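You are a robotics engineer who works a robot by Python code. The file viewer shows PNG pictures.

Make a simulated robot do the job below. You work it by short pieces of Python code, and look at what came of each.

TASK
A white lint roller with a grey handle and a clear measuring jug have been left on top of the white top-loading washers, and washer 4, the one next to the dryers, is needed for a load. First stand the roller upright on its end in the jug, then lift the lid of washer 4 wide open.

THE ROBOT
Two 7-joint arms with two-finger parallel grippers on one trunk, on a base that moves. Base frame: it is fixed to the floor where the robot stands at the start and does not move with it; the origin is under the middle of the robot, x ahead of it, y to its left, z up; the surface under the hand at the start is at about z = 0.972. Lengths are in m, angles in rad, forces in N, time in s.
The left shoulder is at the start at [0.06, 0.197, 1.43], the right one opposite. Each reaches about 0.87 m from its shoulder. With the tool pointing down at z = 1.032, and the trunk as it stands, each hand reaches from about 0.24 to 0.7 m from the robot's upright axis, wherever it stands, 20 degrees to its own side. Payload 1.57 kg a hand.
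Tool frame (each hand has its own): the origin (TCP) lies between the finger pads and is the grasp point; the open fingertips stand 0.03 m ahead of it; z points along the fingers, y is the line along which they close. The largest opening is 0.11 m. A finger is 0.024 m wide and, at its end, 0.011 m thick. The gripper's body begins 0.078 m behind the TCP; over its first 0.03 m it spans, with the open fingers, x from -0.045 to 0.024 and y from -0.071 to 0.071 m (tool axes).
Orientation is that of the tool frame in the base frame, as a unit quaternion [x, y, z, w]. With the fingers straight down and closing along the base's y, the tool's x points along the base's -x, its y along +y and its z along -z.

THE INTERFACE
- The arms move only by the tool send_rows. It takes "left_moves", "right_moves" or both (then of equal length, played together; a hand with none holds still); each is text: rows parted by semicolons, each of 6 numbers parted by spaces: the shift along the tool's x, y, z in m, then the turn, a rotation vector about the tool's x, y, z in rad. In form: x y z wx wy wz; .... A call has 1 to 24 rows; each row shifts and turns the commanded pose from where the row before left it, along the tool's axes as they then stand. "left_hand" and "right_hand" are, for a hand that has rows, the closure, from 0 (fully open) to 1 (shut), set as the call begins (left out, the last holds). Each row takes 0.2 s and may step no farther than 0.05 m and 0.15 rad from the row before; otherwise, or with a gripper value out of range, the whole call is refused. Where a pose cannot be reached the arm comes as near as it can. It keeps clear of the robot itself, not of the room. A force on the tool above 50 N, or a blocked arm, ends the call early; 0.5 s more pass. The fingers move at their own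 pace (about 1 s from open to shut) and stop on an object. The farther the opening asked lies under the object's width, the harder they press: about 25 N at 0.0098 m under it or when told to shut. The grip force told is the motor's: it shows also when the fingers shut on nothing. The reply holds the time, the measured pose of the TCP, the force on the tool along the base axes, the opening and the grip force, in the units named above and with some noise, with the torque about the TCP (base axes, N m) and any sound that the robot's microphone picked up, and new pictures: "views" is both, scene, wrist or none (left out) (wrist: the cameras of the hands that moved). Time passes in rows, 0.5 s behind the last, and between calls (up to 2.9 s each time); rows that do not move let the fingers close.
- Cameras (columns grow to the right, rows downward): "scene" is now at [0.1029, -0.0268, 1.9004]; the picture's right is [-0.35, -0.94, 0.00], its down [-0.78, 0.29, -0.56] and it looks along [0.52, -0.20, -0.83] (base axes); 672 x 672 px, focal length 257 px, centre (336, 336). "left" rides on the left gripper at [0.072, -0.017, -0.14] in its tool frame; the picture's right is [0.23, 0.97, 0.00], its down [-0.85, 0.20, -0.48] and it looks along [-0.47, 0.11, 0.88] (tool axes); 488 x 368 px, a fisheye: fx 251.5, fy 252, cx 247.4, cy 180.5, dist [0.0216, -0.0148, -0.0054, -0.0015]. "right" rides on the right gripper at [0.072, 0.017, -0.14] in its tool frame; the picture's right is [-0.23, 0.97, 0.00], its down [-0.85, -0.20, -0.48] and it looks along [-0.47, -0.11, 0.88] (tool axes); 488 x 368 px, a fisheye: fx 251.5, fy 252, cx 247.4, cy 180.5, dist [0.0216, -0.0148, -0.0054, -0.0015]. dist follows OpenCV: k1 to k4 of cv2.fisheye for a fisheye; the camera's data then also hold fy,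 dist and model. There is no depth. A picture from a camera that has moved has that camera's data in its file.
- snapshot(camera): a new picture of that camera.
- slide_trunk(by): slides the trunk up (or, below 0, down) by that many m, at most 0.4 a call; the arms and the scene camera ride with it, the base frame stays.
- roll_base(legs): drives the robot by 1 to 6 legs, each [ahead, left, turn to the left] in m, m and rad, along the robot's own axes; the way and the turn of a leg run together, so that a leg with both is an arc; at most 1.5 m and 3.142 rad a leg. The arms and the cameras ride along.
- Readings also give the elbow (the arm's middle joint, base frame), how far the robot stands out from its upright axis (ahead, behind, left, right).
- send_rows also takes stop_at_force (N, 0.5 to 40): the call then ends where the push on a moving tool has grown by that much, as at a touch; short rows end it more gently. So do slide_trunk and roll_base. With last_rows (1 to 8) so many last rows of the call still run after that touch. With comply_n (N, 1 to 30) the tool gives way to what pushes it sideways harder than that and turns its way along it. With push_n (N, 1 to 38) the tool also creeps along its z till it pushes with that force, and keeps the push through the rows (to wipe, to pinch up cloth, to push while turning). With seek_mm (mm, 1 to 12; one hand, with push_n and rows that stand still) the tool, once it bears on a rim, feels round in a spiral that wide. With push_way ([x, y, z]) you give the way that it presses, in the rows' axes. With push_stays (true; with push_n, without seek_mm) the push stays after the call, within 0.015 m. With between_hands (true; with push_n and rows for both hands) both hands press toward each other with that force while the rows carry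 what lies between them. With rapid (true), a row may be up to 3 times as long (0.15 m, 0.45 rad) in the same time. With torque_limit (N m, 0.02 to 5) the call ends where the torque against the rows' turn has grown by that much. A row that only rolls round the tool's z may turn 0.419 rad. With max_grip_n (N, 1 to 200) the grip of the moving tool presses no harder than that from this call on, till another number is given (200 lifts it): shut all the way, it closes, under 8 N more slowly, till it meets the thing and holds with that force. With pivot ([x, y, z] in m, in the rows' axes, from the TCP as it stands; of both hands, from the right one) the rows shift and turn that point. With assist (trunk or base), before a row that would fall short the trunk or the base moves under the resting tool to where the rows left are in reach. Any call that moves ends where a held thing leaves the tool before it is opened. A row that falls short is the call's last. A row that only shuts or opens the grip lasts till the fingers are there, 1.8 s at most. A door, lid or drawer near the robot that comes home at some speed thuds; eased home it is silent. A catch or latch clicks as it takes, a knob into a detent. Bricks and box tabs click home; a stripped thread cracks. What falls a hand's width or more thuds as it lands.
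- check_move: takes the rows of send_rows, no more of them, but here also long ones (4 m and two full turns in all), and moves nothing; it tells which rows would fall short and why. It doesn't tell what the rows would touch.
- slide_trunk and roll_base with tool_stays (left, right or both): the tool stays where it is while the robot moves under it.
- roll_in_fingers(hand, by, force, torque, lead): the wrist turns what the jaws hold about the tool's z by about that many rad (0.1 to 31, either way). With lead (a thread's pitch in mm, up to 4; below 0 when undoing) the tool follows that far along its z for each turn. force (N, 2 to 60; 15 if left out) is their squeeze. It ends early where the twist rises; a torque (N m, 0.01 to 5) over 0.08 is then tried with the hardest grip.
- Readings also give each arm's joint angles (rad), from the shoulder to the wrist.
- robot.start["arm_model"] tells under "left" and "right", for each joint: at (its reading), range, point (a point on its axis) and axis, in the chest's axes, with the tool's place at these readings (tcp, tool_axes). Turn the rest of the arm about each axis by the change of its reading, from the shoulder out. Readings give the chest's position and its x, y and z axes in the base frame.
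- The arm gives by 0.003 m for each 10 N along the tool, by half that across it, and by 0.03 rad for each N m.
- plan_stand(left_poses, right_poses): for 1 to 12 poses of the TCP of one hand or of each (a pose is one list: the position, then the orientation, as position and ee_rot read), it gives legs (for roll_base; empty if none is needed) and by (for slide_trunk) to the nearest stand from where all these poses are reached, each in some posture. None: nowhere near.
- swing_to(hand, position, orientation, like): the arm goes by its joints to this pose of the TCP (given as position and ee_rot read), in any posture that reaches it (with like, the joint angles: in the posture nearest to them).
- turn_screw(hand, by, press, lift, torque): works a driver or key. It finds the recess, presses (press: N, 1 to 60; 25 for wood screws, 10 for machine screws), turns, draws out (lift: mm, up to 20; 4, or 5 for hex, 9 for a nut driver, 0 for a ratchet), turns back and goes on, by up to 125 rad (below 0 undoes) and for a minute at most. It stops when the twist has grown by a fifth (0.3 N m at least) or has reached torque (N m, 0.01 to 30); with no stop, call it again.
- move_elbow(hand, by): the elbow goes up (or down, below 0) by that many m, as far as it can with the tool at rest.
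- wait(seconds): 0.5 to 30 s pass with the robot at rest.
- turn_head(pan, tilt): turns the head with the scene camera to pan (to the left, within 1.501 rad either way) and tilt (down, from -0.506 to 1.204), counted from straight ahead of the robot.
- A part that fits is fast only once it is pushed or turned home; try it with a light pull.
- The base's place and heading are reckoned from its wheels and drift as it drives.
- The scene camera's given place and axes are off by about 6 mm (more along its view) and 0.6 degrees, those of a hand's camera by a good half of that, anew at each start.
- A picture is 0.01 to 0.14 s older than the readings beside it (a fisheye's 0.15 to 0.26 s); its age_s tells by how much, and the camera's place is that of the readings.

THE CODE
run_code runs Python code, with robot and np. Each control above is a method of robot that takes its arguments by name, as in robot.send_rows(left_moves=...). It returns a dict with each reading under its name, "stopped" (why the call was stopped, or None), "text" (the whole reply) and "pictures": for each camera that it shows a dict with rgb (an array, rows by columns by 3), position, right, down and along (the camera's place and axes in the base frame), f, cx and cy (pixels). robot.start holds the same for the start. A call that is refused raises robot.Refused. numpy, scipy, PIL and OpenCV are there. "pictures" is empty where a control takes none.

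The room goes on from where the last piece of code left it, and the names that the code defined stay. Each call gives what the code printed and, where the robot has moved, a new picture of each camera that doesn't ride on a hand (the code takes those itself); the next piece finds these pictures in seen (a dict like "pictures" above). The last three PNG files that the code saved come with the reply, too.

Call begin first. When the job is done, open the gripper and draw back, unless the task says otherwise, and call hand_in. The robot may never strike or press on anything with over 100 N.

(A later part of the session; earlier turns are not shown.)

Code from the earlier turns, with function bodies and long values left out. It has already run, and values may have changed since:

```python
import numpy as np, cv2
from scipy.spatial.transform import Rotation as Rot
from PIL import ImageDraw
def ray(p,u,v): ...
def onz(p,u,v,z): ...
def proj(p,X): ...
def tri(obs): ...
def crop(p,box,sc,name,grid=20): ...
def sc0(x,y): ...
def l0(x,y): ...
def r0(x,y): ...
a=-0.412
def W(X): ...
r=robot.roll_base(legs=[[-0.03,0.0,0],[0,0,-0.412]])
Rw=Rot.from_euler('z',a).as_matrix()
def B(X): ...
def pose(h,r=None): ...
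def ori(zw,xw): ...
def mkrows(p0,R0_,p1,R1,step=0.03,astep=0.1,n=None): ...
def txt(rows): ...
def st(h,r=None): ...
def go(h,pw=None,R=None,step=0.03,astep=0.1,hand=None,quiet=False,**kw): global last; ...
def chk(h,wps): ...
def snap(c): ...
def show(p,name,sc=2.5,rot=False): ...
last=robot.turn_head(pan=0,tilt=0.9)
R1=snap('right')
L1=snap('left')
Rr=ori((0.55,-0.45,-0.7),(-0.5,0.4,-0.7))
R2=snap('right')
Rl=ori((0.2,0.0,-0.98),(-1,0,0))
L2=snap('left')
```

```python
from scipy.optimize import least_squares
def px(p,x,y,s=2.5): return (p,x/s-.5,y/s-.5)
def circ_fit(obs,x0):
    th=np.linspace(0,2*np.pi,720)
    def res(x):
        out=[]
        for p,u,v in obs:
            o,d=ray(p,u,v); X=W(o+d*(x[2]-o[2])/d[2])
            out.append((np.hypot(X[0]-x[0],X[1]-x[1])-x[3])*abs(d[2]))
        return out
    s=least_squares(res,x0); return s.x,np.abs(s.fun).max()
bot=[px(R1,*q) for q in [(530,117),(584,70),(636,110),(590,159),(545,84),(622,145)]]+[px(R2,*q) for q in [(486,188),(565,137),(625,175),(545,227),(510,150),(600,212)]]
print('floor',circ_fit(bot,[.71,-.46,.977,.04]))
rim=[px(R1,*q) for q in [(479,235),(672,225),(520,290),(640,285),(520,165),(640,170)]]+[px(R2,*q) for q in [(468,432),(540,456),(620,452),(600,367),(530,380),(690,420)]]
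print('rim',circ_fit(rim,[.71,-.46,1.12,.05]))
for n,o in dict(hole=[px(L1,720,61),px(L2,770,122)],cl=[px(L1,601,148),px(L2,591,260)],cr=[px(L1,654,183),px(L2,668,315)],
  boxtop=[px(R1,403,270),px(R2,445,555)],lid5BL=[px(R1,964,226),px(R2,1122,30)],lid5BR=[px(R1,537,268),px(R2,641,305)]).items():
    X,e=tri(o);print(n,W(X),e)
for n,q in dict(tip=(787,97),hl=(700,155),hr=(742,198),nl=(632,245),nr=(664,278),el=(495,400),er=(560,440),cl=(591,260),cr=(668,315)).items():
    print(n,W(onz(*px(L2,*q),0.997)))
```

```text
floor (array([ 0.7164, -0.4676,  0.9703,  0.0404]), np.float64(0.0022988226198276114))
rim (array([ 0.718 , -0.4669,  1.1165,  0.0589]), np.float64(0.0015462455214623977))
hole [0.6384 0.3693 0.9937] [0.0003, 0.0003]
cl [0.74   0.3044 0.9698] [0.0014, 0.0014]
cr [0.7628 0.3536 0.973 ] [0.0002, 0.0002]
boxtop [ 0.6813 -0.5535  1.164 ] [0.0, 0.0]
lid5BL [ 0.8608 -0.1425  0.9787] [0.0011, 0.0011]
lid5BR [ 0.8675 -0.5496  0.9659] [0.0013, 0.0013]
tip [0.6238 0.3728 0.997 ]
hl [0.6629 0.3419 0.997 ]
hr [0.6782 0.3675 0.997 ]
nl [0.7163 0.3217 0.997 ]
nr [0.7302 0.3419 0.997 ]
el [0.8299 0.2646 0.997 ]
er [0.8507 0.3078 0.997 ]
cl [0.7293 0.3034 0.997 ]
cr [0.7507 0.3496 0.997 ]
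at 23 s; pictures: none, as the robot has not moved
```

```python
AM=robot.start['arm_model']
def fk(h,q):
    m=AM[h];T=np.eye(4);pts=[]
    for i in range(7):
        ax=np.array(m['axis'][i]);ax/=np.linalg.norm(ax);p=np.array(m['point'][i])
        pts.append((T@np.r_[p,1])[:3])
        Ri=Rot.from_rotvec(ax*(q[i]-m['at'][i])).as_matrix();Ti=np.eye(4);Ti[:3,:3]=Ri;Ti[:3,3]=p-Ri@p
        T=T@Ti
    return (T@np.r_[m['tcp'],1])[:3],T[:3,:3]@np.array(m['tool_axes']).T,pts
def ik(h,pw,R,base,q0):
    # base = chest position in W (heading square)
    pt=np.array(pw)-np.array(base);Rt=Rw.T@R.as_matrix();rg=np.array(AM[h]['range'])
    q0=np.clip(q0,rg[:,0]+.03,rg[:,1]-.03)
    def f(q):
        p,M,_=fk(h,q);return np.r_[(p-pt)*10,Rot.from_matrix(Rt.T@M).as_rotvec()*3,(q-q0)*0.02]
    s=least_squares(f,q0,bounds=(rg[:,0]+.02,rg[:,1]-.02));return s.x,np.linalg.norm(s.fun[:3])/10,np.linalg.norm(s.fun[3:6])/3
p,M,_=fk('right',last['right_joint angles']);print(p+W(last['chest position']),W(last['right_position']),W(last['chest position']))
go('right',(0.42,-0.25,1.36),ori((0.5,0,-0.87),(-1,0,0)))
Rl=ori((0.55,0.55,-0.62),(-0.4,-0.4,-0.8))
print(chk('left',[((0.62,0.27,1.12),Rl)]))
S2=seen['scene']
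for n,q in dict(dFR=(97,378),dBR=(168,260)).items():
    for z in (1.1,1.2,1.3): print(n,z,W(onz(S2,*q,z)))
print('dryer foot',W(onz(S2,220,466,0)),'washer foot',W(onz(S2,240,472,0)))
al=np.radians(50);hh=np.array([0.915,-0.403,0]);up=np.array([0,0,1.])
Rg=ori(np.cos(al)*hh-np.sin(al)*up,np.sin(al)*hh+np.cos(al)*up)
for bt in (0.35,0.5,0.6):
  for q7 in (2.7,-2.7):
    print(bt,ik('right',(0.665,0.357,1.005),Rg,(0.0,bt,1.43),[0,.8,0,1.5,0,.5,q7]))
```

```text
[ 0.6304 -0.3633  1.1743] [ 0.6327 -0.3635  1.1705] [-0.0241 -0.0115  1.4277]
right t 25.9 W [ 0.4174 -0.2478  1.3609] z [ 0.502 -0.006 -0.865] x [-0.865  0.001 -0.502] F [-0.3  0.1 -0.5] T [-0.01 -0.   -0.02] w 0.1098 0.1 q [-0.229, -0.112, -0.351, 2.37, 0.059, 0.351, -0.175] elb [ 0.03 -0.22  1.74] stop None
    ["right joints allow a turn about the tool's z of: [3.316, -3.491]"]
every row is in reach
dFR 1.1 [0.5285 0.8332 1.1   ]
dFR 1.2 [0.4736 0.7283 1.2   ]
dFR 1.3 [0.4187 0.6234 1.3   ]
dBR 1.1 [1.2194 0.863  1.1   ]
dBR 1.2 [1.0786 0.7544 1.2   ]
dBR 1.3 [0.9379 0.6458 1.3   ]
dryer foot [0.4659 0.7713 0.    ] washer foot [0.4298 0.6279 0.    ]
0.35 (array([-0.2859,  1.5935,  0.4997,  0.923 ,  1.4011, -0.8268,  1.994 ]), np.float64(7.70253386712999e-05), np.float64(0.00030563782752763495))
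0.35 (array([-0.8319,  1.6435, -0.6782,  0.9224, -0.007 ,  0.3859, -1.7708]), np.float64(3.010564776346e-05), np.float64(0.0001659428922332883))
0.5 (array([-0.2465,  1.3856, -0.0005,  1.306 ,  1.2695, -0.4248,  2.4375]), np.float64(5.624318565926015e-05), np.float64(0.0003050397411243916))
0.5 (array([-0.6513,  1.5162, -0.6198,  1.3056,  0.3538, -0.0064, -2.3598]), np.float64(2.0886211286590816e-05), np.float64(0.00015224677385552207))
0.6 (array([-0.1847,  1.3752, -0.2086,  1.3817,  0.7435, -0.2645,  2.982 ]), np.float64(1.855780391720282e-05), np.float64(0.0001181407314095884))
0.6 (array([-0.3409,  1.4265, -0.4329,  1.3816,  0.3015, -0.1785, -2.6477]), np.float64(1.3781471502159106e-05), np.float64(0.00010329853716327886))
at 26 s; pictures: scene
```

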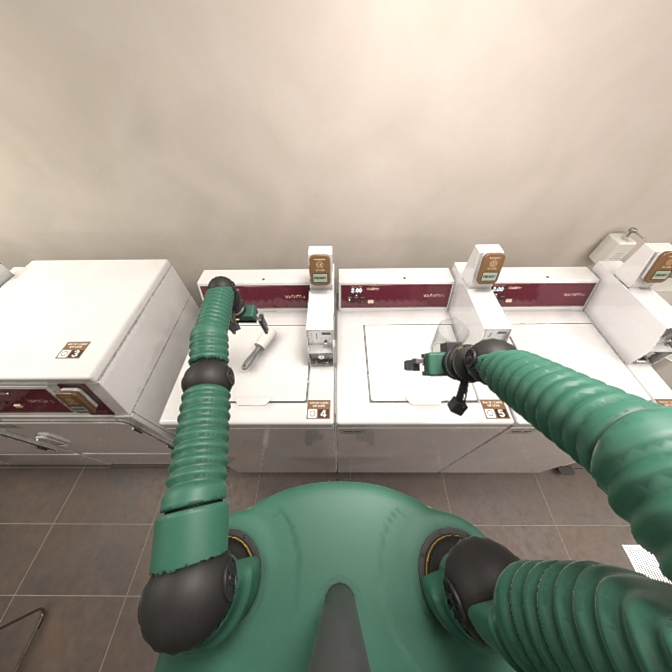

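```python
go('left',(0.62,0.29,1.12),Rl)
L3=snap('left'); show(L3,'left.png')
for n,o in dict(hole=[px(L1,720,61),px(L2,770,122)]).items():
    X,e=tri(o);print(proj(L3,X)*2.5)
```

```text
left t 29.8 W [0.6179 0.2882 1.1202] z [ 0.552  0.553 -0.624] x [-0.439 -0.444 -0.781] F [ 0.  -0.1 -1.1] T [-0.01  0.04 -0.01] w 0.1099 0.0 q [-0.459, 1.183, -0.52, 1.628, 1.395, -0.319, -0.312] elb [0.31 0.07 1.52] stop None
    ["left joints allow a turn about the tool's z of: [0.0, -4.712]"]
[749.3907 204.9763]
at 30 s; pictures: scene, left.png
```

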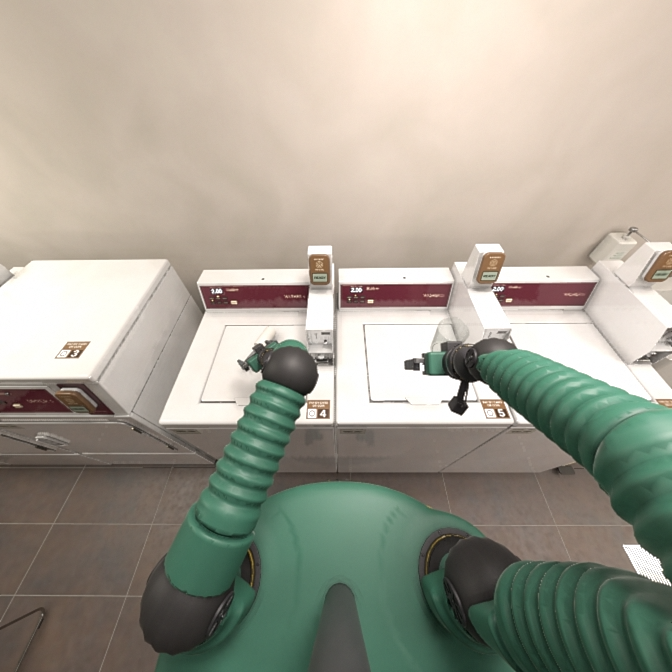

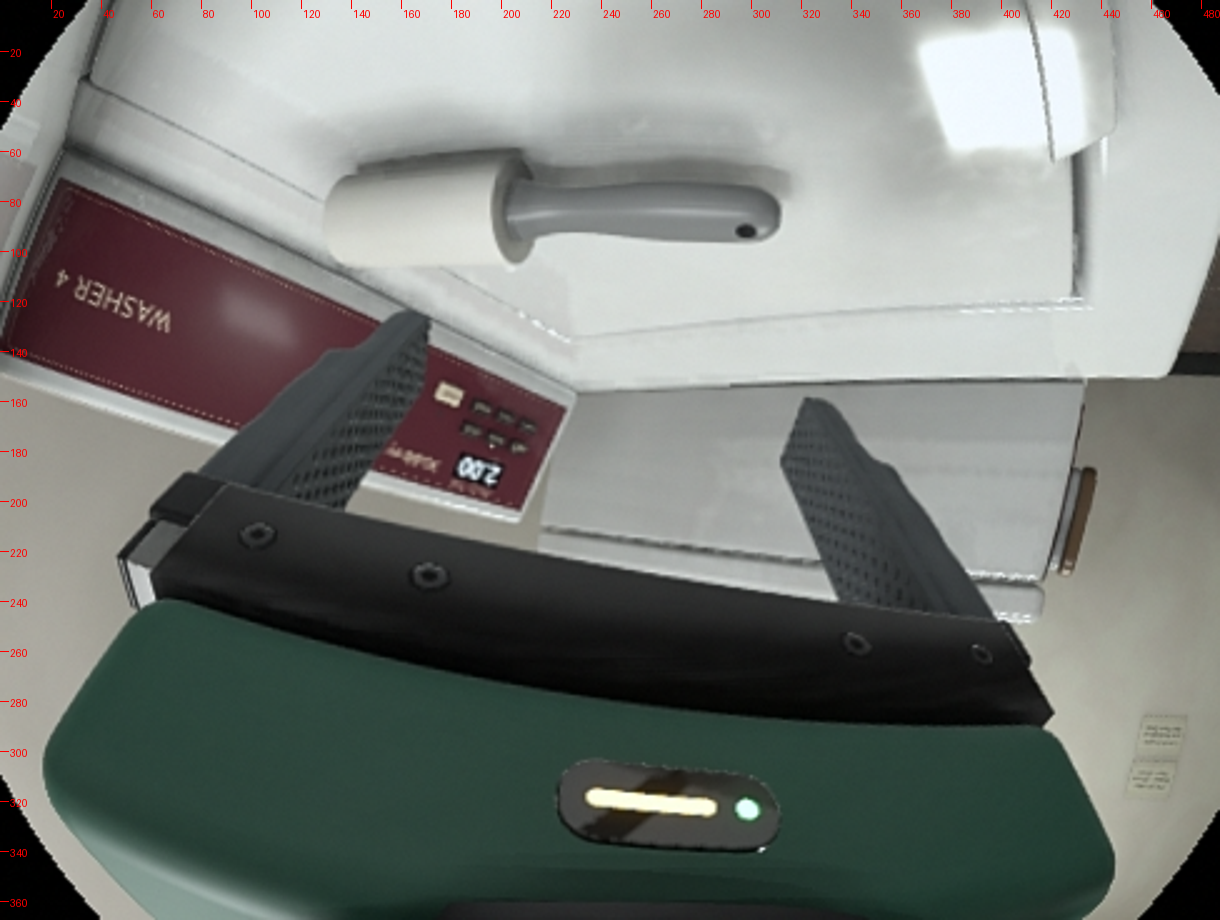

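```python
for n,o in dict(hole=[px(L1,720,61),px(L2,770,122),px(L3,746,231)],neck=[px(L2,634,289),px(L3,520,208)],tip=[px(L2,785,100),px(L3,778,213)],end=[px(L2,527,420),px(L3,345,220)],BR=[px(L1,361,261),px(L3,89,80)]).items():
    X,e=tri(o);print(n,W(X),e)
go('left',(0.40,0.33,1.38),ori((0.5,0,-0.87),(-1,0,0)))
last=robot.roll_base(legs=[[0.02,0.5,0]])
print(last['stopped'],last['robot x, y, heading'],W(last['chest position']),last['stands out'])
st('left');st('right')
```

```text
hole [0.6355 0.3652 1.0092] [0.0022, 0.0012, 0.0014]
neck [0.7405 0.3287 0.9959] [0.0002, 0.0002]
tip [0.6258 0.3719 0.9979] [0.0004, 0.0004]
end [0.8394 0.2852 0.9985] [0.0005, 0.0005]
BR [0.8665 0.1098 0.9814] [0.0012, 0.0012]
left t 32.9 W [0.4007 0.3329 1.3794] z [ 0.501 -0.002 -0.865] x [-0.865  0.007 -0.501] F [ 0.8 -0.1 -0.4] T [-0.03  0.03  0.  ] w 0.1099 0.0 q [1.183, -0.075, 0.618, 2.255, 0.602, 0.576, -1.018] elb [0.05 0.19 1.74] stop None
    ["left joints allow a turn about the tool's z of: [1.92, -4.189]"]
None [0.1835, 0.4455, -0.408] [-0.0075  0.4867  1.4294] [0.472, 0.331, 0.42, 0.309]
left t 36.5 W [0.4191 0.8325 1.3791] z [ 0.498 -0.004 -0.867] x [-0.867  0.006 -0.498] F [ 1.2  0.1 -1. ] T [ 0.02 -0.01  0.01] w 0.1099 0.1 q [1.185, -0.073, 0.614, 2.251, 0.602, 0.579, -1.018] elb [0.07 0.68 1.74] stop None
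right t 36.5 W [0.4369 0.2502 1.3598] z [ 0.502 -0.004 -0.865] x [-0.865  0.002 -0.502] F [ 0.1 -0.7  0.4] T [ 0.01 -0.01 -0.03] w 0.1098 0.0 q [-0.236, -0.106, -0.358, 2.367, 0.072, 0.349, -0.187] elb [0.05 0.28 1.74] stop None
at 36 s; pictures: scene
```

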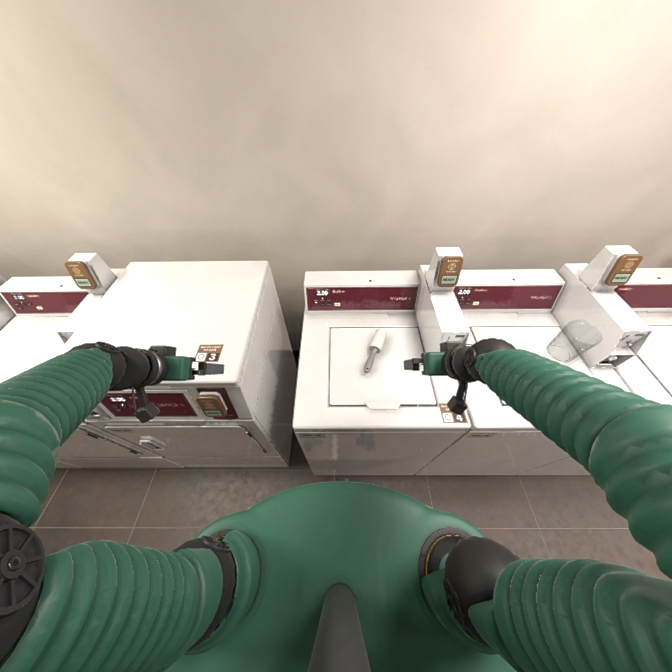

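```python
hh=np.array([0.926,-0.377,0]);hh/=np.linalg.norm(hh)
zg=np.cos(al)*hh-np.sin(al)*up
Rg=ori(zg,np.sin(al)*hh+np.cos(al)*up)
G=np.array([0.668,0.355,0.997])-0.016*zg
print(G)
P1=G-0.10*zg+np.array([0,0,0.13])
P2=G-0.09*zg
print(chk('right',[(P1,Rg),(P2,Rg),(G,Rg)]))
go('right',P1,Rg,astep=0.13)
if not last['stopped']:
    go('right',P2,Rg)
R3=snap('right'); show(R3,'right.png')
```

```text
[0.6585 0.3589 1.0093]
every row is in reach
right t 41.7 W [0.6008 0.3842 1.2162] z [ 0.594 -0.244 -0.767] x [ 0.711 -0.286  0.642] F [ 0.1 -1.2 -0.3] T [-0.02  0.01 -0.03] w 0.1098 0.0 q [-0.541, 0.728, -0.218, 1.843, -1.382, 0.344, -1.061] elb [0.26 0.4  1.64] stop None
    ["right joints allow a turn about the tool's z of: [0.524, -1.92]"]
right t 43.2 W [0.6051 0.3798 1.0778] z [ 0.595 -0.244 -0.766] x [ 0.71  -0.287  0.643] F [0.  0.  0.6] T [ 0.01  0.   -0.03] w 0.1098 0.0 q [-0.471, 1.091, -0.145, 1.698, -1.944, 0.394, -0.44] elb [0.31 0.42 1.54] stop None
    ["right joints allow a turn about the tool's z of: [4.538, 0.0]"]
at 43 s; pictures: scene, right.png
```

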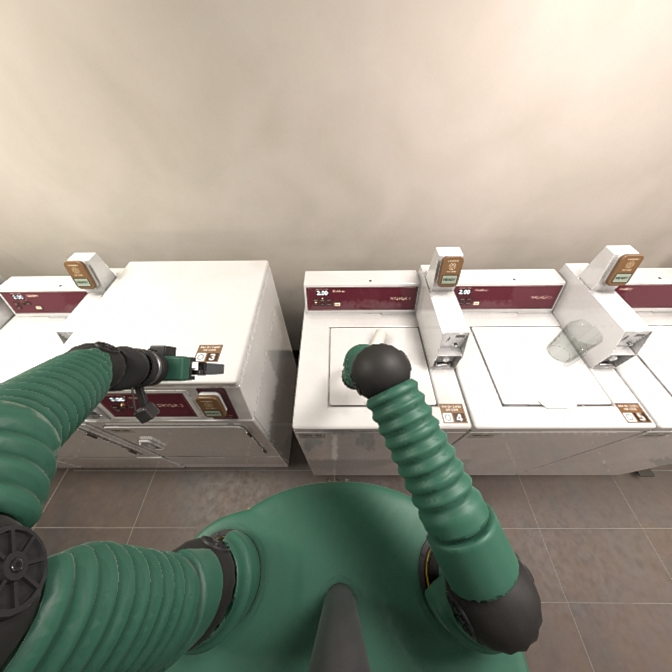

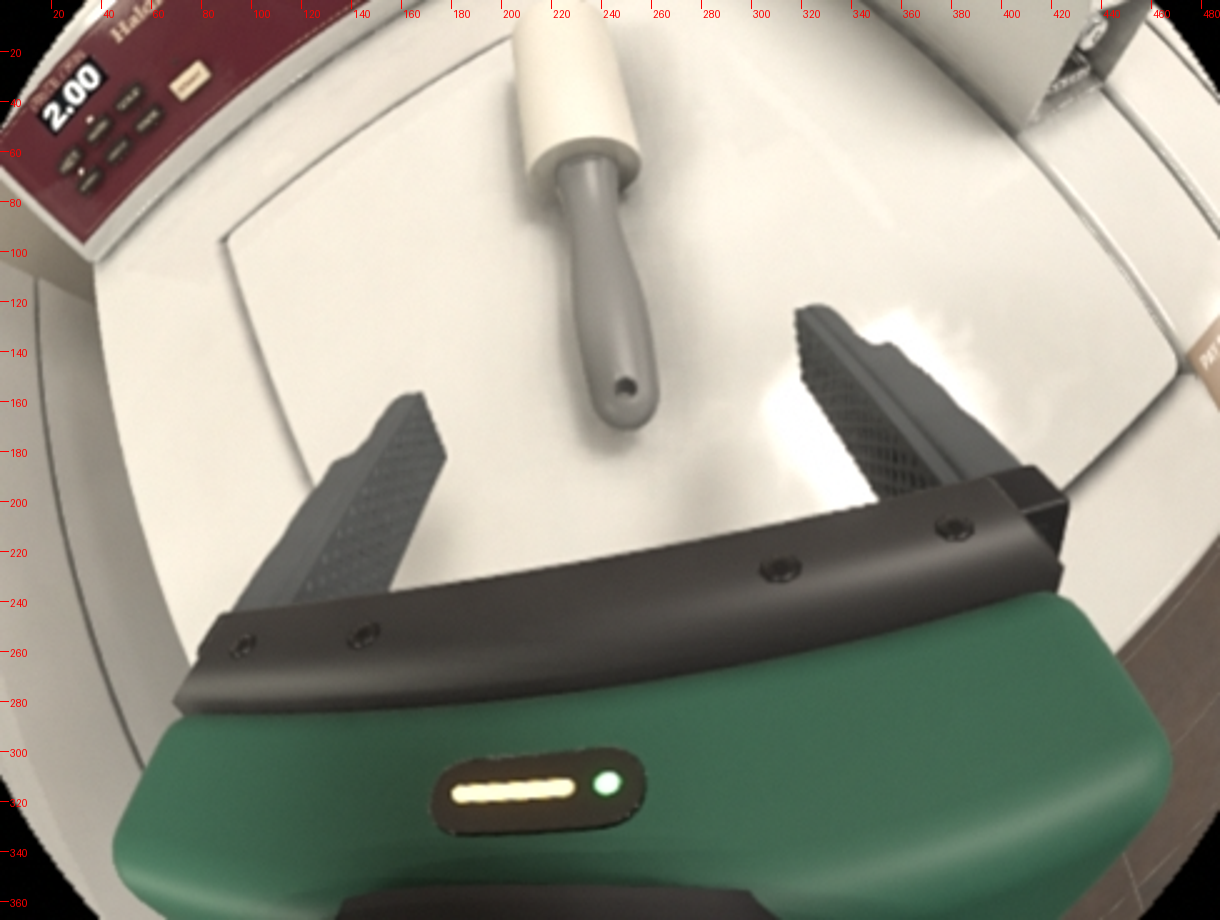

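```python
hole=W(onz(*px(R3,625,387),1.007)); 
cL=W(onz(*px(R3,526,185),0.997)); cR=W(onz(*px(R3,641,163),0.997))
eL=W(onz(*px(R3,513,40),0.997)); eR=W(onz(*px(R3,612,20),0.997))
mL=W(onz(*px(R3,575,330),0.997)); mR=W(onz(*px(R3,653,318),0.997))
print(hole,(cL+cR)/2,np.linalg.norm(cL-cR),(eL+eR)/2,(mL+mR)/2,np.linalg.norm(mL-mR))
d=(eL+eR)/2-hole;print(d[:2]/np.linalg.norm(d[:2]))
nn=np.array([0.377,0.926,0])
print([round(float((q-G)@nn),4) for q in (hole,(mL+mR)/2,(cL+cR)/2,(eL+eR)/2)])
go('right',G-0.035*zg,Rg,hand=0.45,step=0.015)
R4=snap('right'); show(R4,'right.png')
```

```text
[0.6415 0.3654 1.007 ] [0.7428 0.3255 0.997 ] 0.053926925956458406 [0.8394 0.2817 0.997 ] [0.6702 0.3543 0.997 ] 0.032326234345477496
[ 0.921  -0.3896]
[-0.0004, 0.0001, 0.0008, -0.0033]
right t 44.6 W [0.6368 0.3661 1.0373] z [ 0.594 -0.242 -0.767] x [ 0.708 -0.294  0.642] F [ 0.1 -0.9 -0.4] T [ 0.    0.02 -0.01] w 0.06 0.1 q [-0.426, 1.251, -0.168, 1.494, -1.906, 0.339, -0.497] elb [0.33 0.41 1.5 ] stop None
    ["right joints allow a turn about the tool's z of: [4.538, -0.175]"]
at 45 s; pictures: scene, right.png
```

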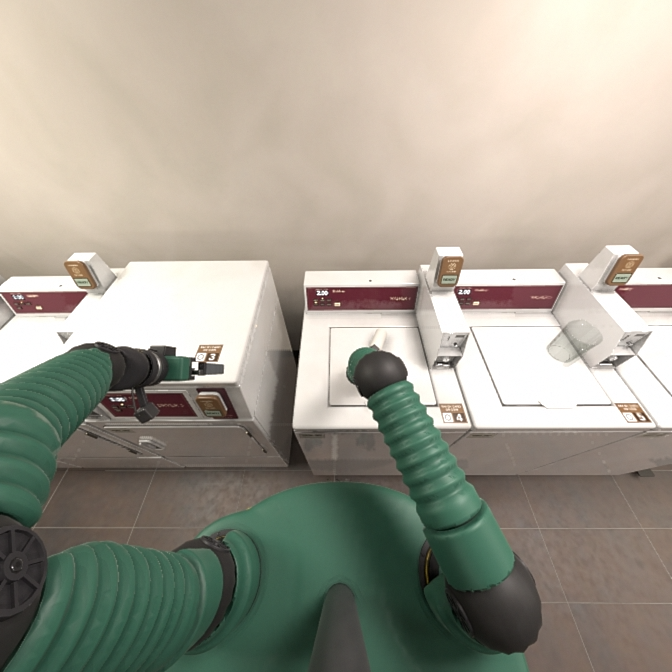

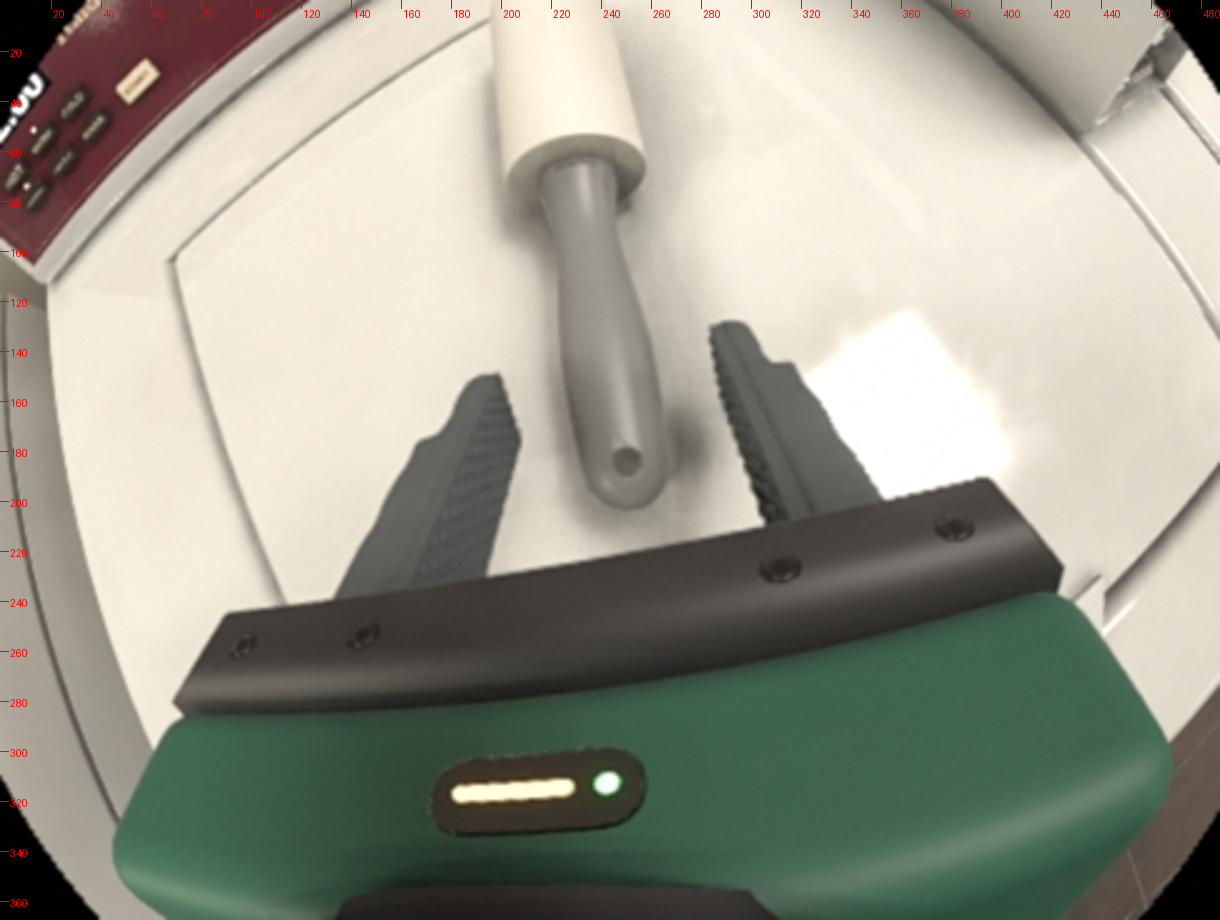

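```python
go('right',G+np.array([0.001,0,0]),Rg,step=0.008,stop_at_force=5)
if not last['stopped']:
    last=robot.send_rows(right_moves='0 0 0 0 0 0; 0 0 0 0 0 0; 0 0 0 0 0 0',right_hand=1.0,max_grip_n=30); st('right')
R5=snap('right'); show(R5,'right.png')
```

```text
right t 47.1 W [0.6598 0.3602 1.0097] z [ 0.594 -0.242 -0.767] x [ 0.708 -0.294  0.642] F [-0.4  0.2 -0.6] T [ 0.02 -0.02 -0.01] w 0.06 0.2 q [-0.405, 1.374, -0.19, 1.321, -1.773, 0.298, -0.628] elb [0.34 0.4  1.45] stop None
    ["right joints allow a turn about the tool's z of: [4.538, -0.349]"]
right t 48.3 W [0.6596 0.3589 1.0093] z [ 0.596 -0.244 -0.765] x [ 0.707 -0.294  0.644] F [-0.2 -0.3  0.1] T [0.02 0.05 0.  ] w 0.0299 24.8 q [-0.408, 1.377, -0.194, 1.319, -1.777, 0.3, -0.621] elb [0.34 0.4  1.46] stop None
    ["right joints allow a turn about the tool's z of: [4.538, -0.349]"]
at 48 s; pictures: scene, right.png
```

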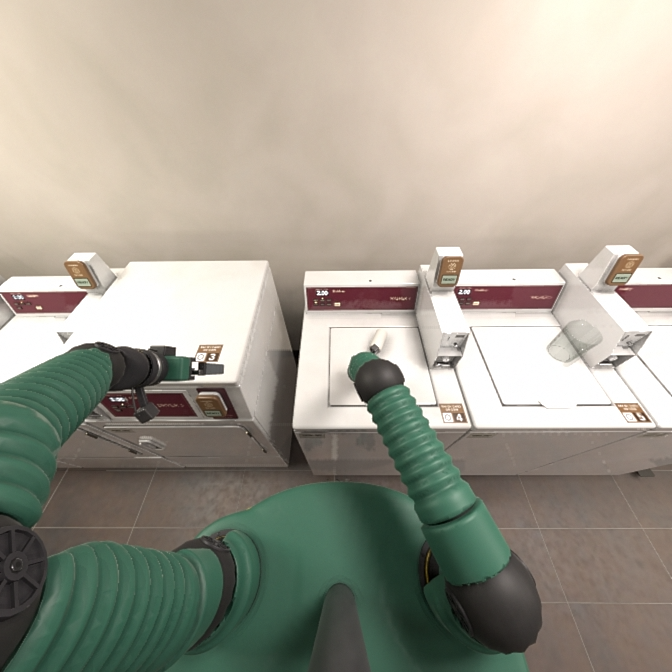

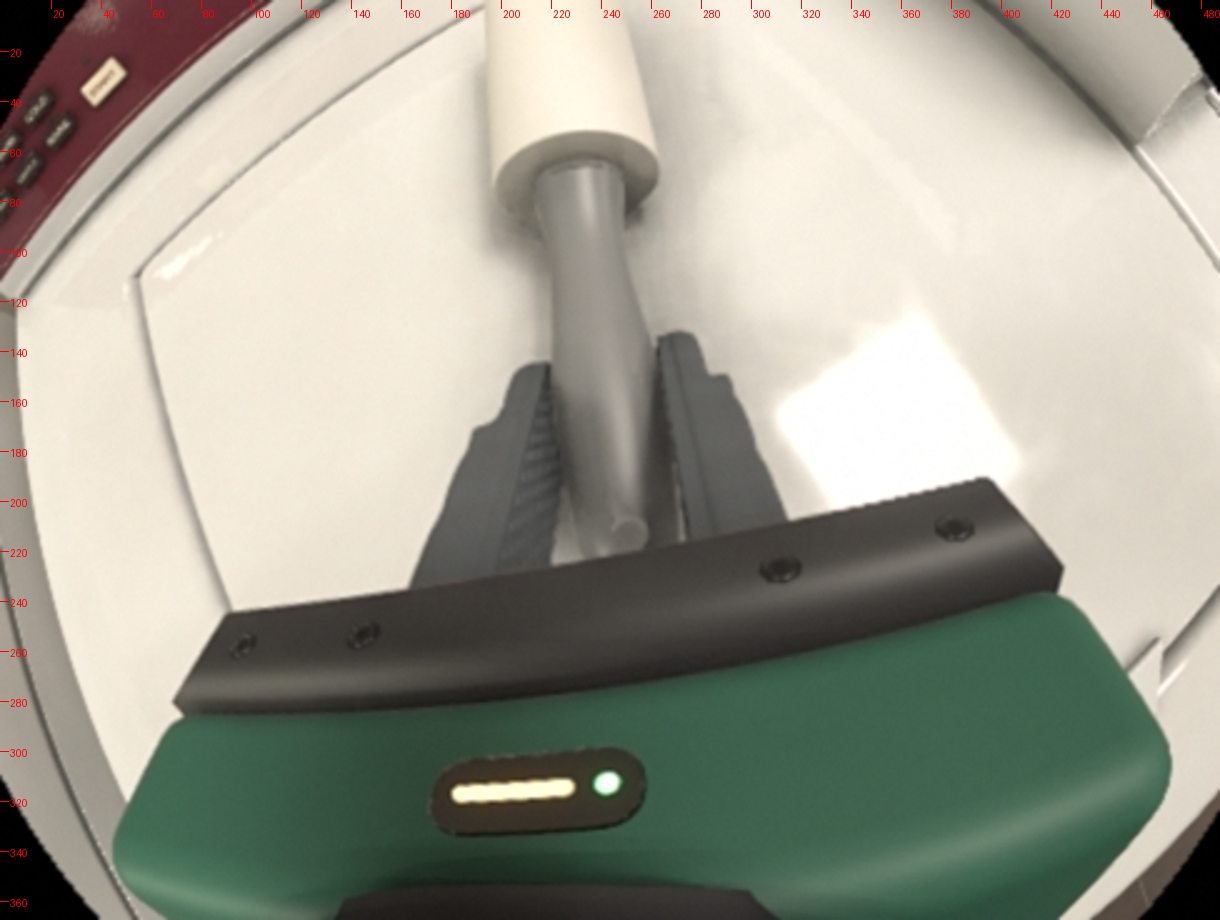

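```python
pg,Rgm=pose('right')
# roller in tool frame
ax_t=Rgm.inv().apply(B(hh)); end_t=Rgm.inv().apply(B((0.846,0.2825,0.997))-pg)
print(ax_t,end_t)
go('right',G+np.array([0,0,0.04]),Rg,step=0.01)
go('right',(0.56,0.33,1.30),Rg,step=0.02)
R6=snap('right'); show(R6,'right.png')
```

```text
[ 0.7652 -0.0049  0.6438] [ 0.1463 -0.0005  0.1391]
right t 49.7 W [0.6588 0.36   1.0479] z [ 0.596 -0.24  -0.766] x [ 0.712 -0.283  0.643] F [-0.2  0.5 -1.5] T [ 0.07  0.1  -0.02] w 0.0299 24.4 q [-0.422, 1.257, -0.208, 1.426, -1.754, 0.283, -0.665] elb [0.33 0.41 1.49] stop None
    ["right joints allow a turn about the tool's z of: [4.538, -0.349]"]
right t 53.1 W [0.5587 0.3297 1.301 ] z [ 0.597 -0.24  -0.766] x [ 0.709 -0.289  0.643] F [ 1.   0.5 -0.3] T [0.07 0.15 0.01] w 0.0299 25.8 q [-0.436, 0.391, -0.187, 2.068, -1.262, 0.356, -1.328] elb [0.19 0.35 1.71] stop None
    ["right joints allow a turn about the tool's z of: [4.014, -1.745]"]
at 53 s; pictures: scene, right.png
```

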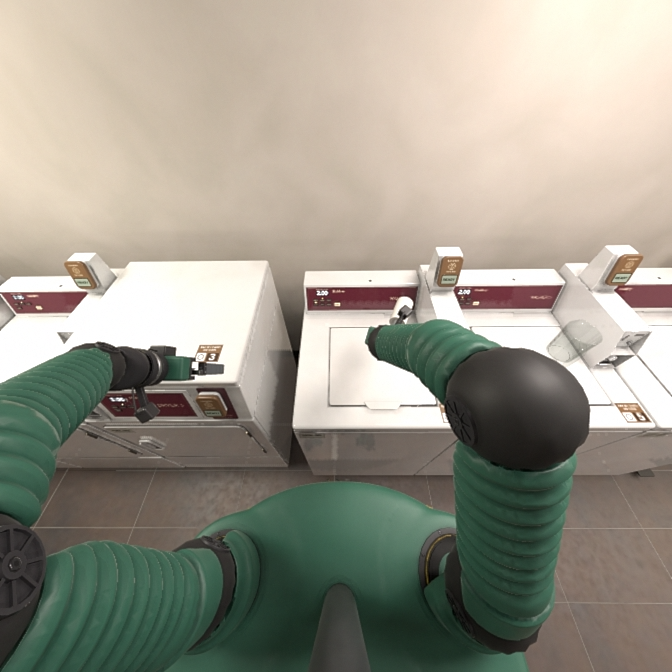

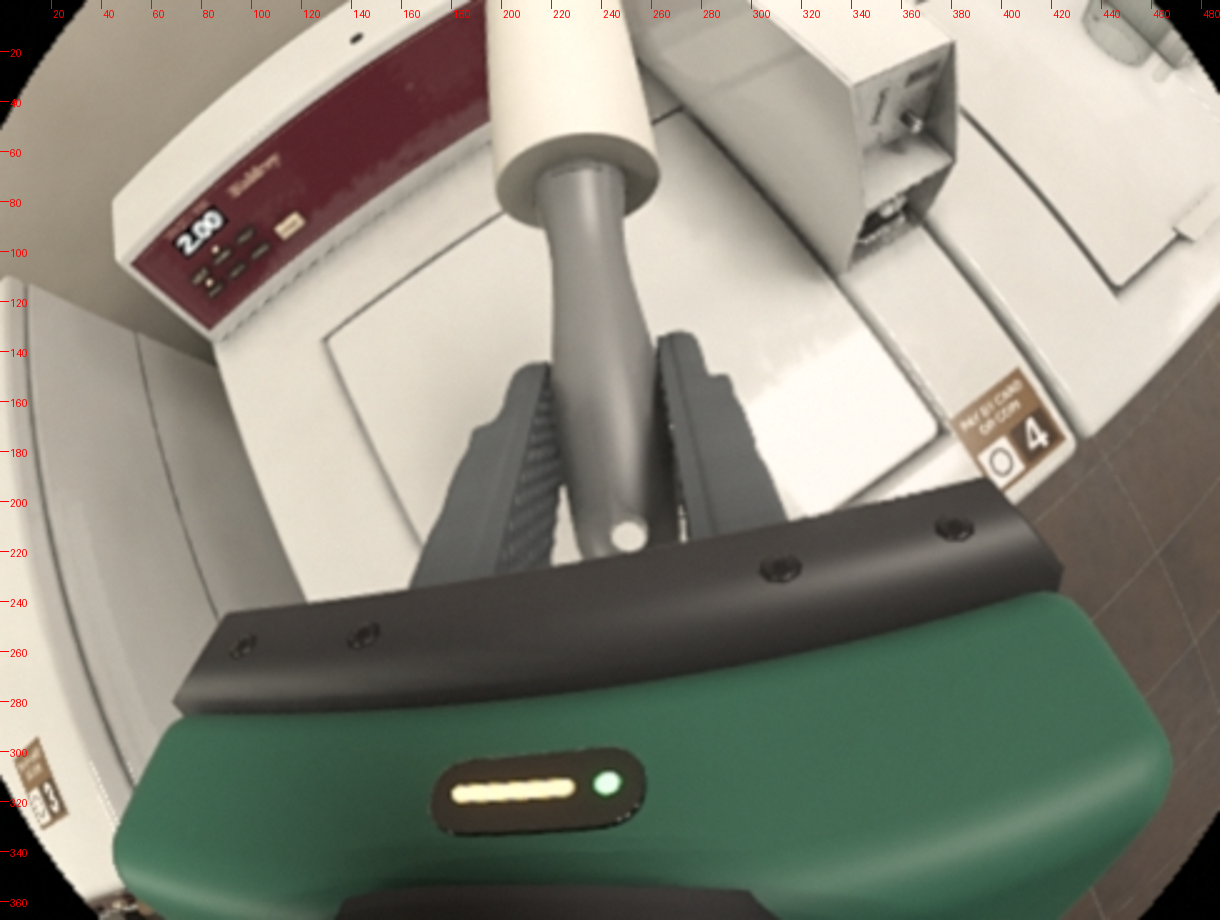

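```python
def upright(yaw):
    u=np.array([np.cos(yaw),np.sin(yaw),0])
    R=ori(np.sin(al)*u-np.cos(al)*up,-np.sin(al)*up-np.cos(al)*u)
    v=R.apply(ax_t); c=np.cross(v,[0,0,-1.]); 
    return Rot.from_rotvec(c/np.linalg.norm(c)*np.arcsin(np.linalg.norm(c)))*R
Ru=upright(0.0)
Rm=ori((0.7,-0.1,-0.7),(0,-1,0))
print(chk('right',[((0.53,0.33,1.38),Rg),((0.53,0.33,1.40),Rm),((0.53,0.30,1.42),Ru)]))
go('right',(0.53,0.33,1.38),Rg)
go('right',(0.53,0.33,1.40),Rm)
go('right',(0.53,0.30,1.42),Ru)
R7=snap('right'); show(R7,'right.png')
```

```text
every row is in reach
right t 54.2 W [0.5297 0.33   1.3795] z [ 0.595 -0.241 -0.766] x [ 0.709 -0.291  0.642] F [ 0.8 -0.8 -0.8] T [0.07 0.07 0.  ] w 0.0299 25.2 q [-0.36, 0.154, -0.068, 2.089, -0.935, 0.513, -1.712] elb [0.13 0.31 1.73] stop None
    ["right joints allow a turn about the tool's z of: [5.585, -1.222]"]
right t 57.3 W [0.5301 0.3308 1.4013] z [ 0.706 -0.104 -0.7  ] x [-0.072 -0.995  0.074] F [-0.4  1.  -1.7] T [0.07 0.09 0.03] w 0.0298 25.5 q [-0.417, 0.049, -0.201, 2.204, -1.1, 0.279, -0.325] elb [0.1  0.3  1.74] stop None
    ["right joints allow a turn about the tool's z of: [3.316, -2.618]"]
right t 61.0 W [0.5309 0.3002 1.4202] z [ 0.761  0.003 -0.648] x [-0.648  0.002 -0.761] F [ 0.5  0.6 -1.9] T [-0.    0.01 -0.02] w 0.0298 25.1 q [-0.264, -0.028, -0.216, 2.262, -0.745, 0.054, 0.773] elb [0.08 0.29 1.74] stop None
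    ["right joints allow a turn about the tool's z of: [4.363, -4.363]"]
at 61 s; pictures: scene, right.png
```

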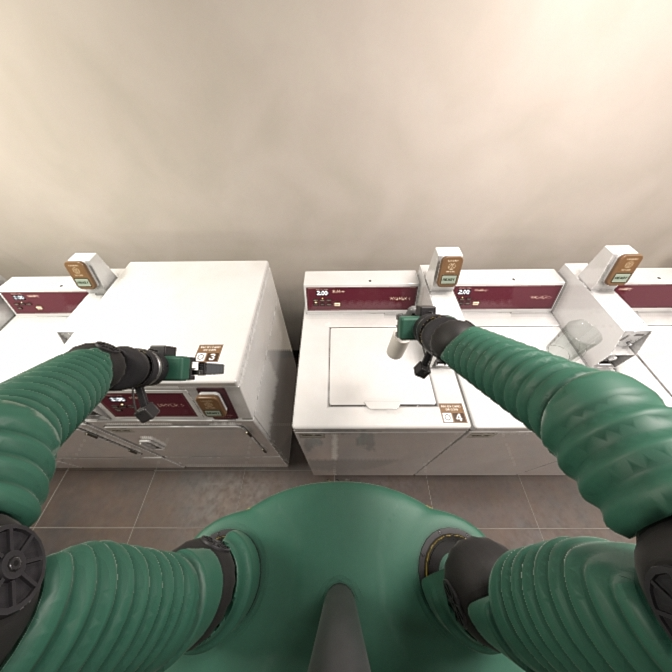

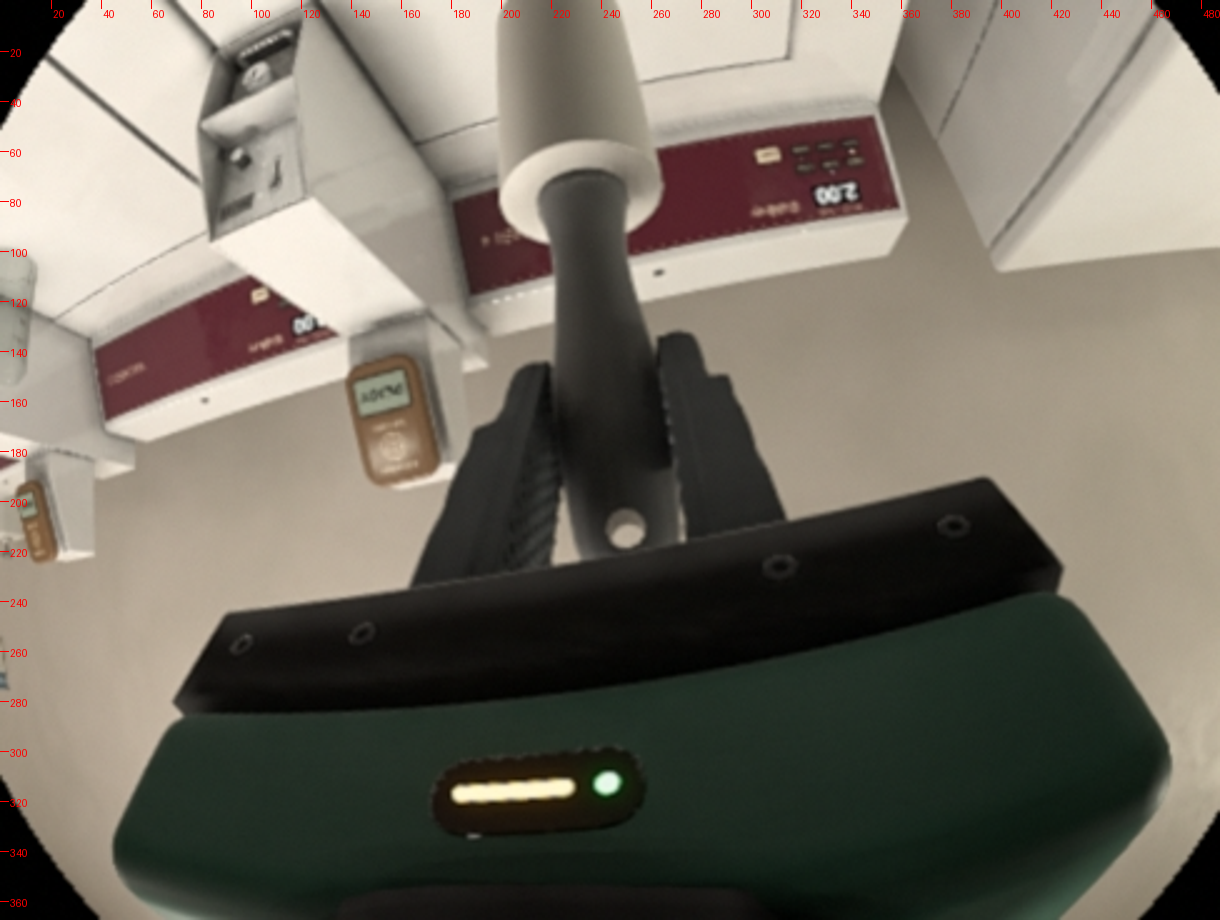

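```python
last=robot.roll_base(legs=[[0.0,-0.74,0]])
print(last['stopped'],last['robot x, y, heading'],W(last['chest position']),last['stands out'])
st('left');st('right')
Rl=ori((0.55,-0.8,-0.25),(0,0,-1))
print(chk('left',[((0.47,-0.20,1.36),Rl)]))
```

```text
None [-0.1034, -0.2374, -0.404] [-0.0027 -0.2491  1.4297] [0.57, 0.331, 0.425, 0.308]
left t 65.3 W [0.4236 0.1003 1.377 ] z [ 0.497 -0.007 -0.868] x [-0.868 -0.001 -0.497] F [ 0.2  0.2 -1.6] T [-0.05 -0.02 -0.02] w 0.1099 0.0 q [1.185, -0.075, 0.614, 2.251, 0.604, 0.581, -1.019] elb [ 0.08 -0.06  1.74] stop None
right t 65.3 W [ 0.5356 -0.4289  1.4205] z [ 0.762  0.002 -0.648] x [-0.648 -0.001 -0.762] F [-0.3  0.1 -0.3] T [ 0.02  0.03 -0.02] w 0.0298 25.6 q [-0.253, -0.026, -0.208, 2.262, -0.768, 0.054, 0.799] elb [ 0.08 -0.45  1.74] stop None
every row is in reach
at 65 s; pictures: scene
```

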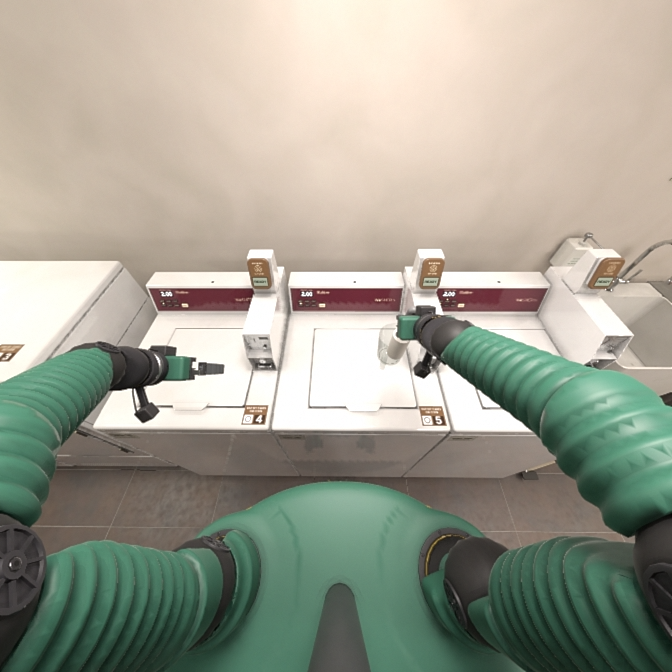

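```python
Rl=ori((0.3,-0.9,-0.3),(0,0,-1))
print(chk('left',[((0.50,-0.20,1.38),Rl)]))
go('left',(0.50,-0.20,1.38),Rl)
L4=snap('left'); 
def overlay(p,name,sc=2.5,box=None,jug=None):
    box=box or (0,0,p['rgb'].shape[1],p['rgb'].shape[0])
    im=crop(p,box,sc,name);d=ImageDraw.Draw(im)
    pr,R=pose('right');e=pr+R.apply(end_t);axv=R.apply(ax_t)
    u=np.cross(axv,[0.3,1,0.2]);u/=np.linalg.norm(u);v=np.cross(axv,u)
    def pl(pts,c):
        q=[(proj(p,X)+.5-np.array(box[:2]))*sc for X in pts]
        for t in q: d.ellipse([t[0]-1,t[1]-1,t[0]+1,t[1]+1],fill=c)
    th=np.linspace(0,2*np.pi,40)
    for s in (0,0.11): pl([e-axv*s+0.026*(np.cos(t)*u+np.sin(t)*v) for t in th],(255,0,0))
    pl([e-axv*s for s in np.linspace(0,.235,24)],(0,0,255))
    if jug is not None:
        for z,r_ in ((0.975,.04),(1.117,.058)): pl([B((jug[0]+r_*np.cos(t),jug[1]+r_*np.sin(t),z)) for t in th],(0,160,0))
    im.save(name)
overlay(L4,'left.png')
```

```text
every row is in reach
left t 68.8 W [ 0.5006 -0.2064  1.38  ] z [ 0.299 -0.903 -0.309] x [-0.093  0.294 -0.951] F [ 0.1  0.1 -0.3] T [-0.02 -0.01  0.01] w 0.1099 0.0 q [0.808, 0.597, 0.749, 2.07, 1.258, 0.908, -2.435] elb [0.21 0.07 1.67] stop None
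    ["left joints allow a turn about the tool's z of: [2.443, -5.411]"]
at 69 s; pictures: scene, left.png
```

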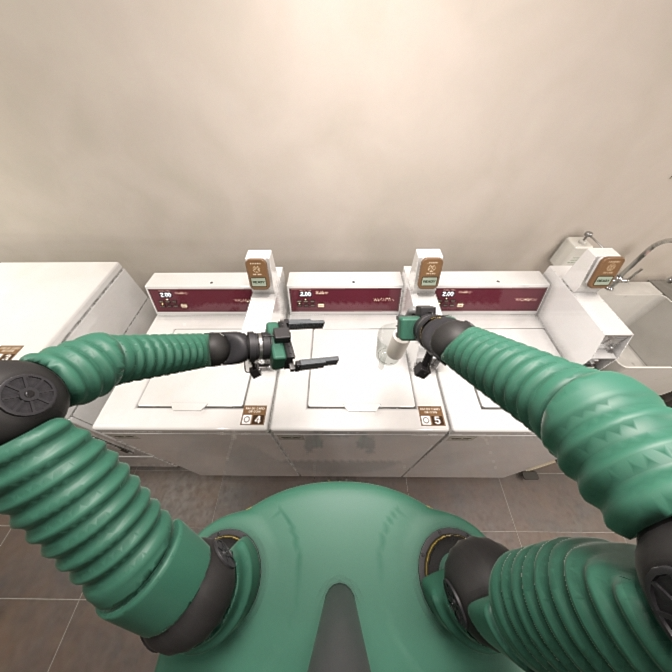

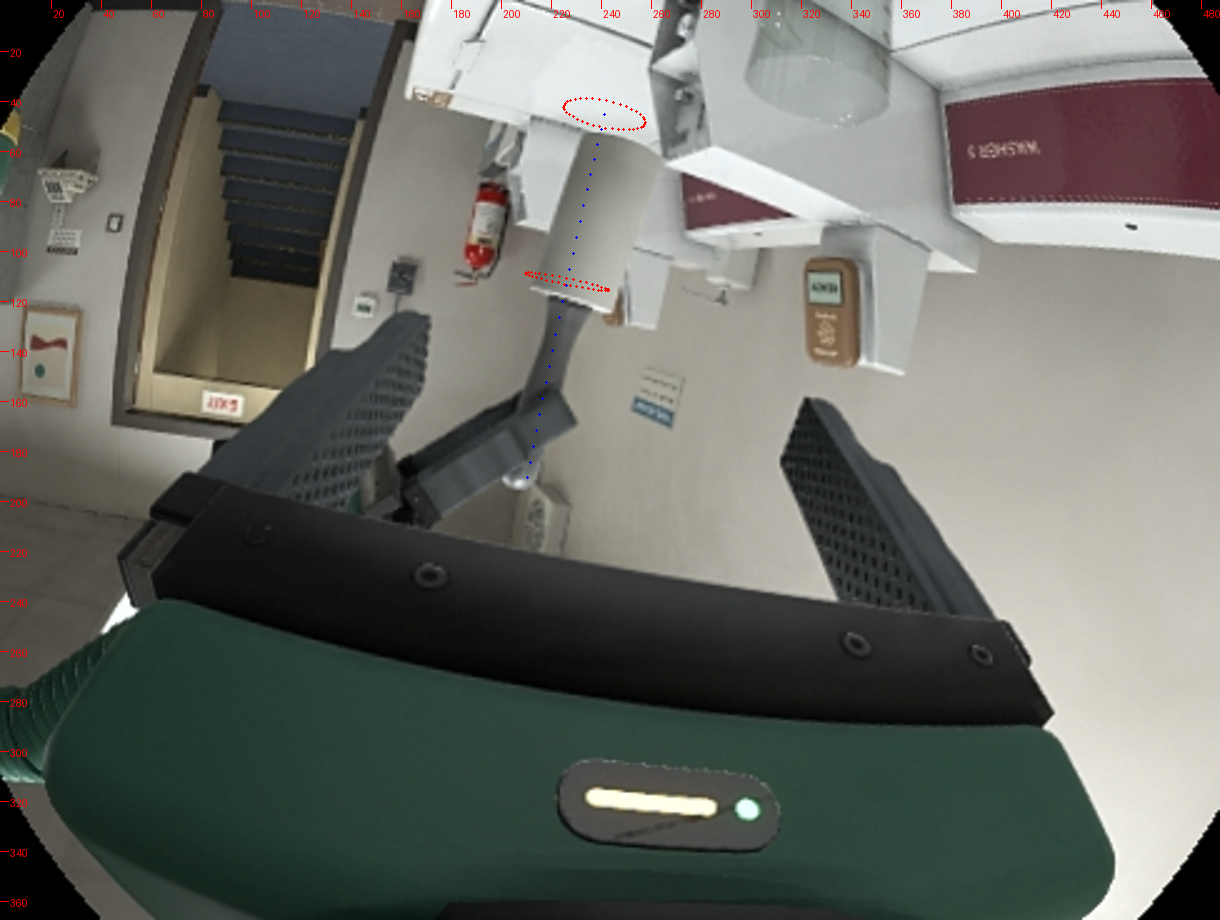

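```python
R8=snap('right'); S3=seen['scene']
crop(L4,(180,30,290,210),6,'a.png',10)
crop(R8,(180,0,290,230),5,'b.png',10)
```

```text
at 69 s; pictures: a.png, b.png
```

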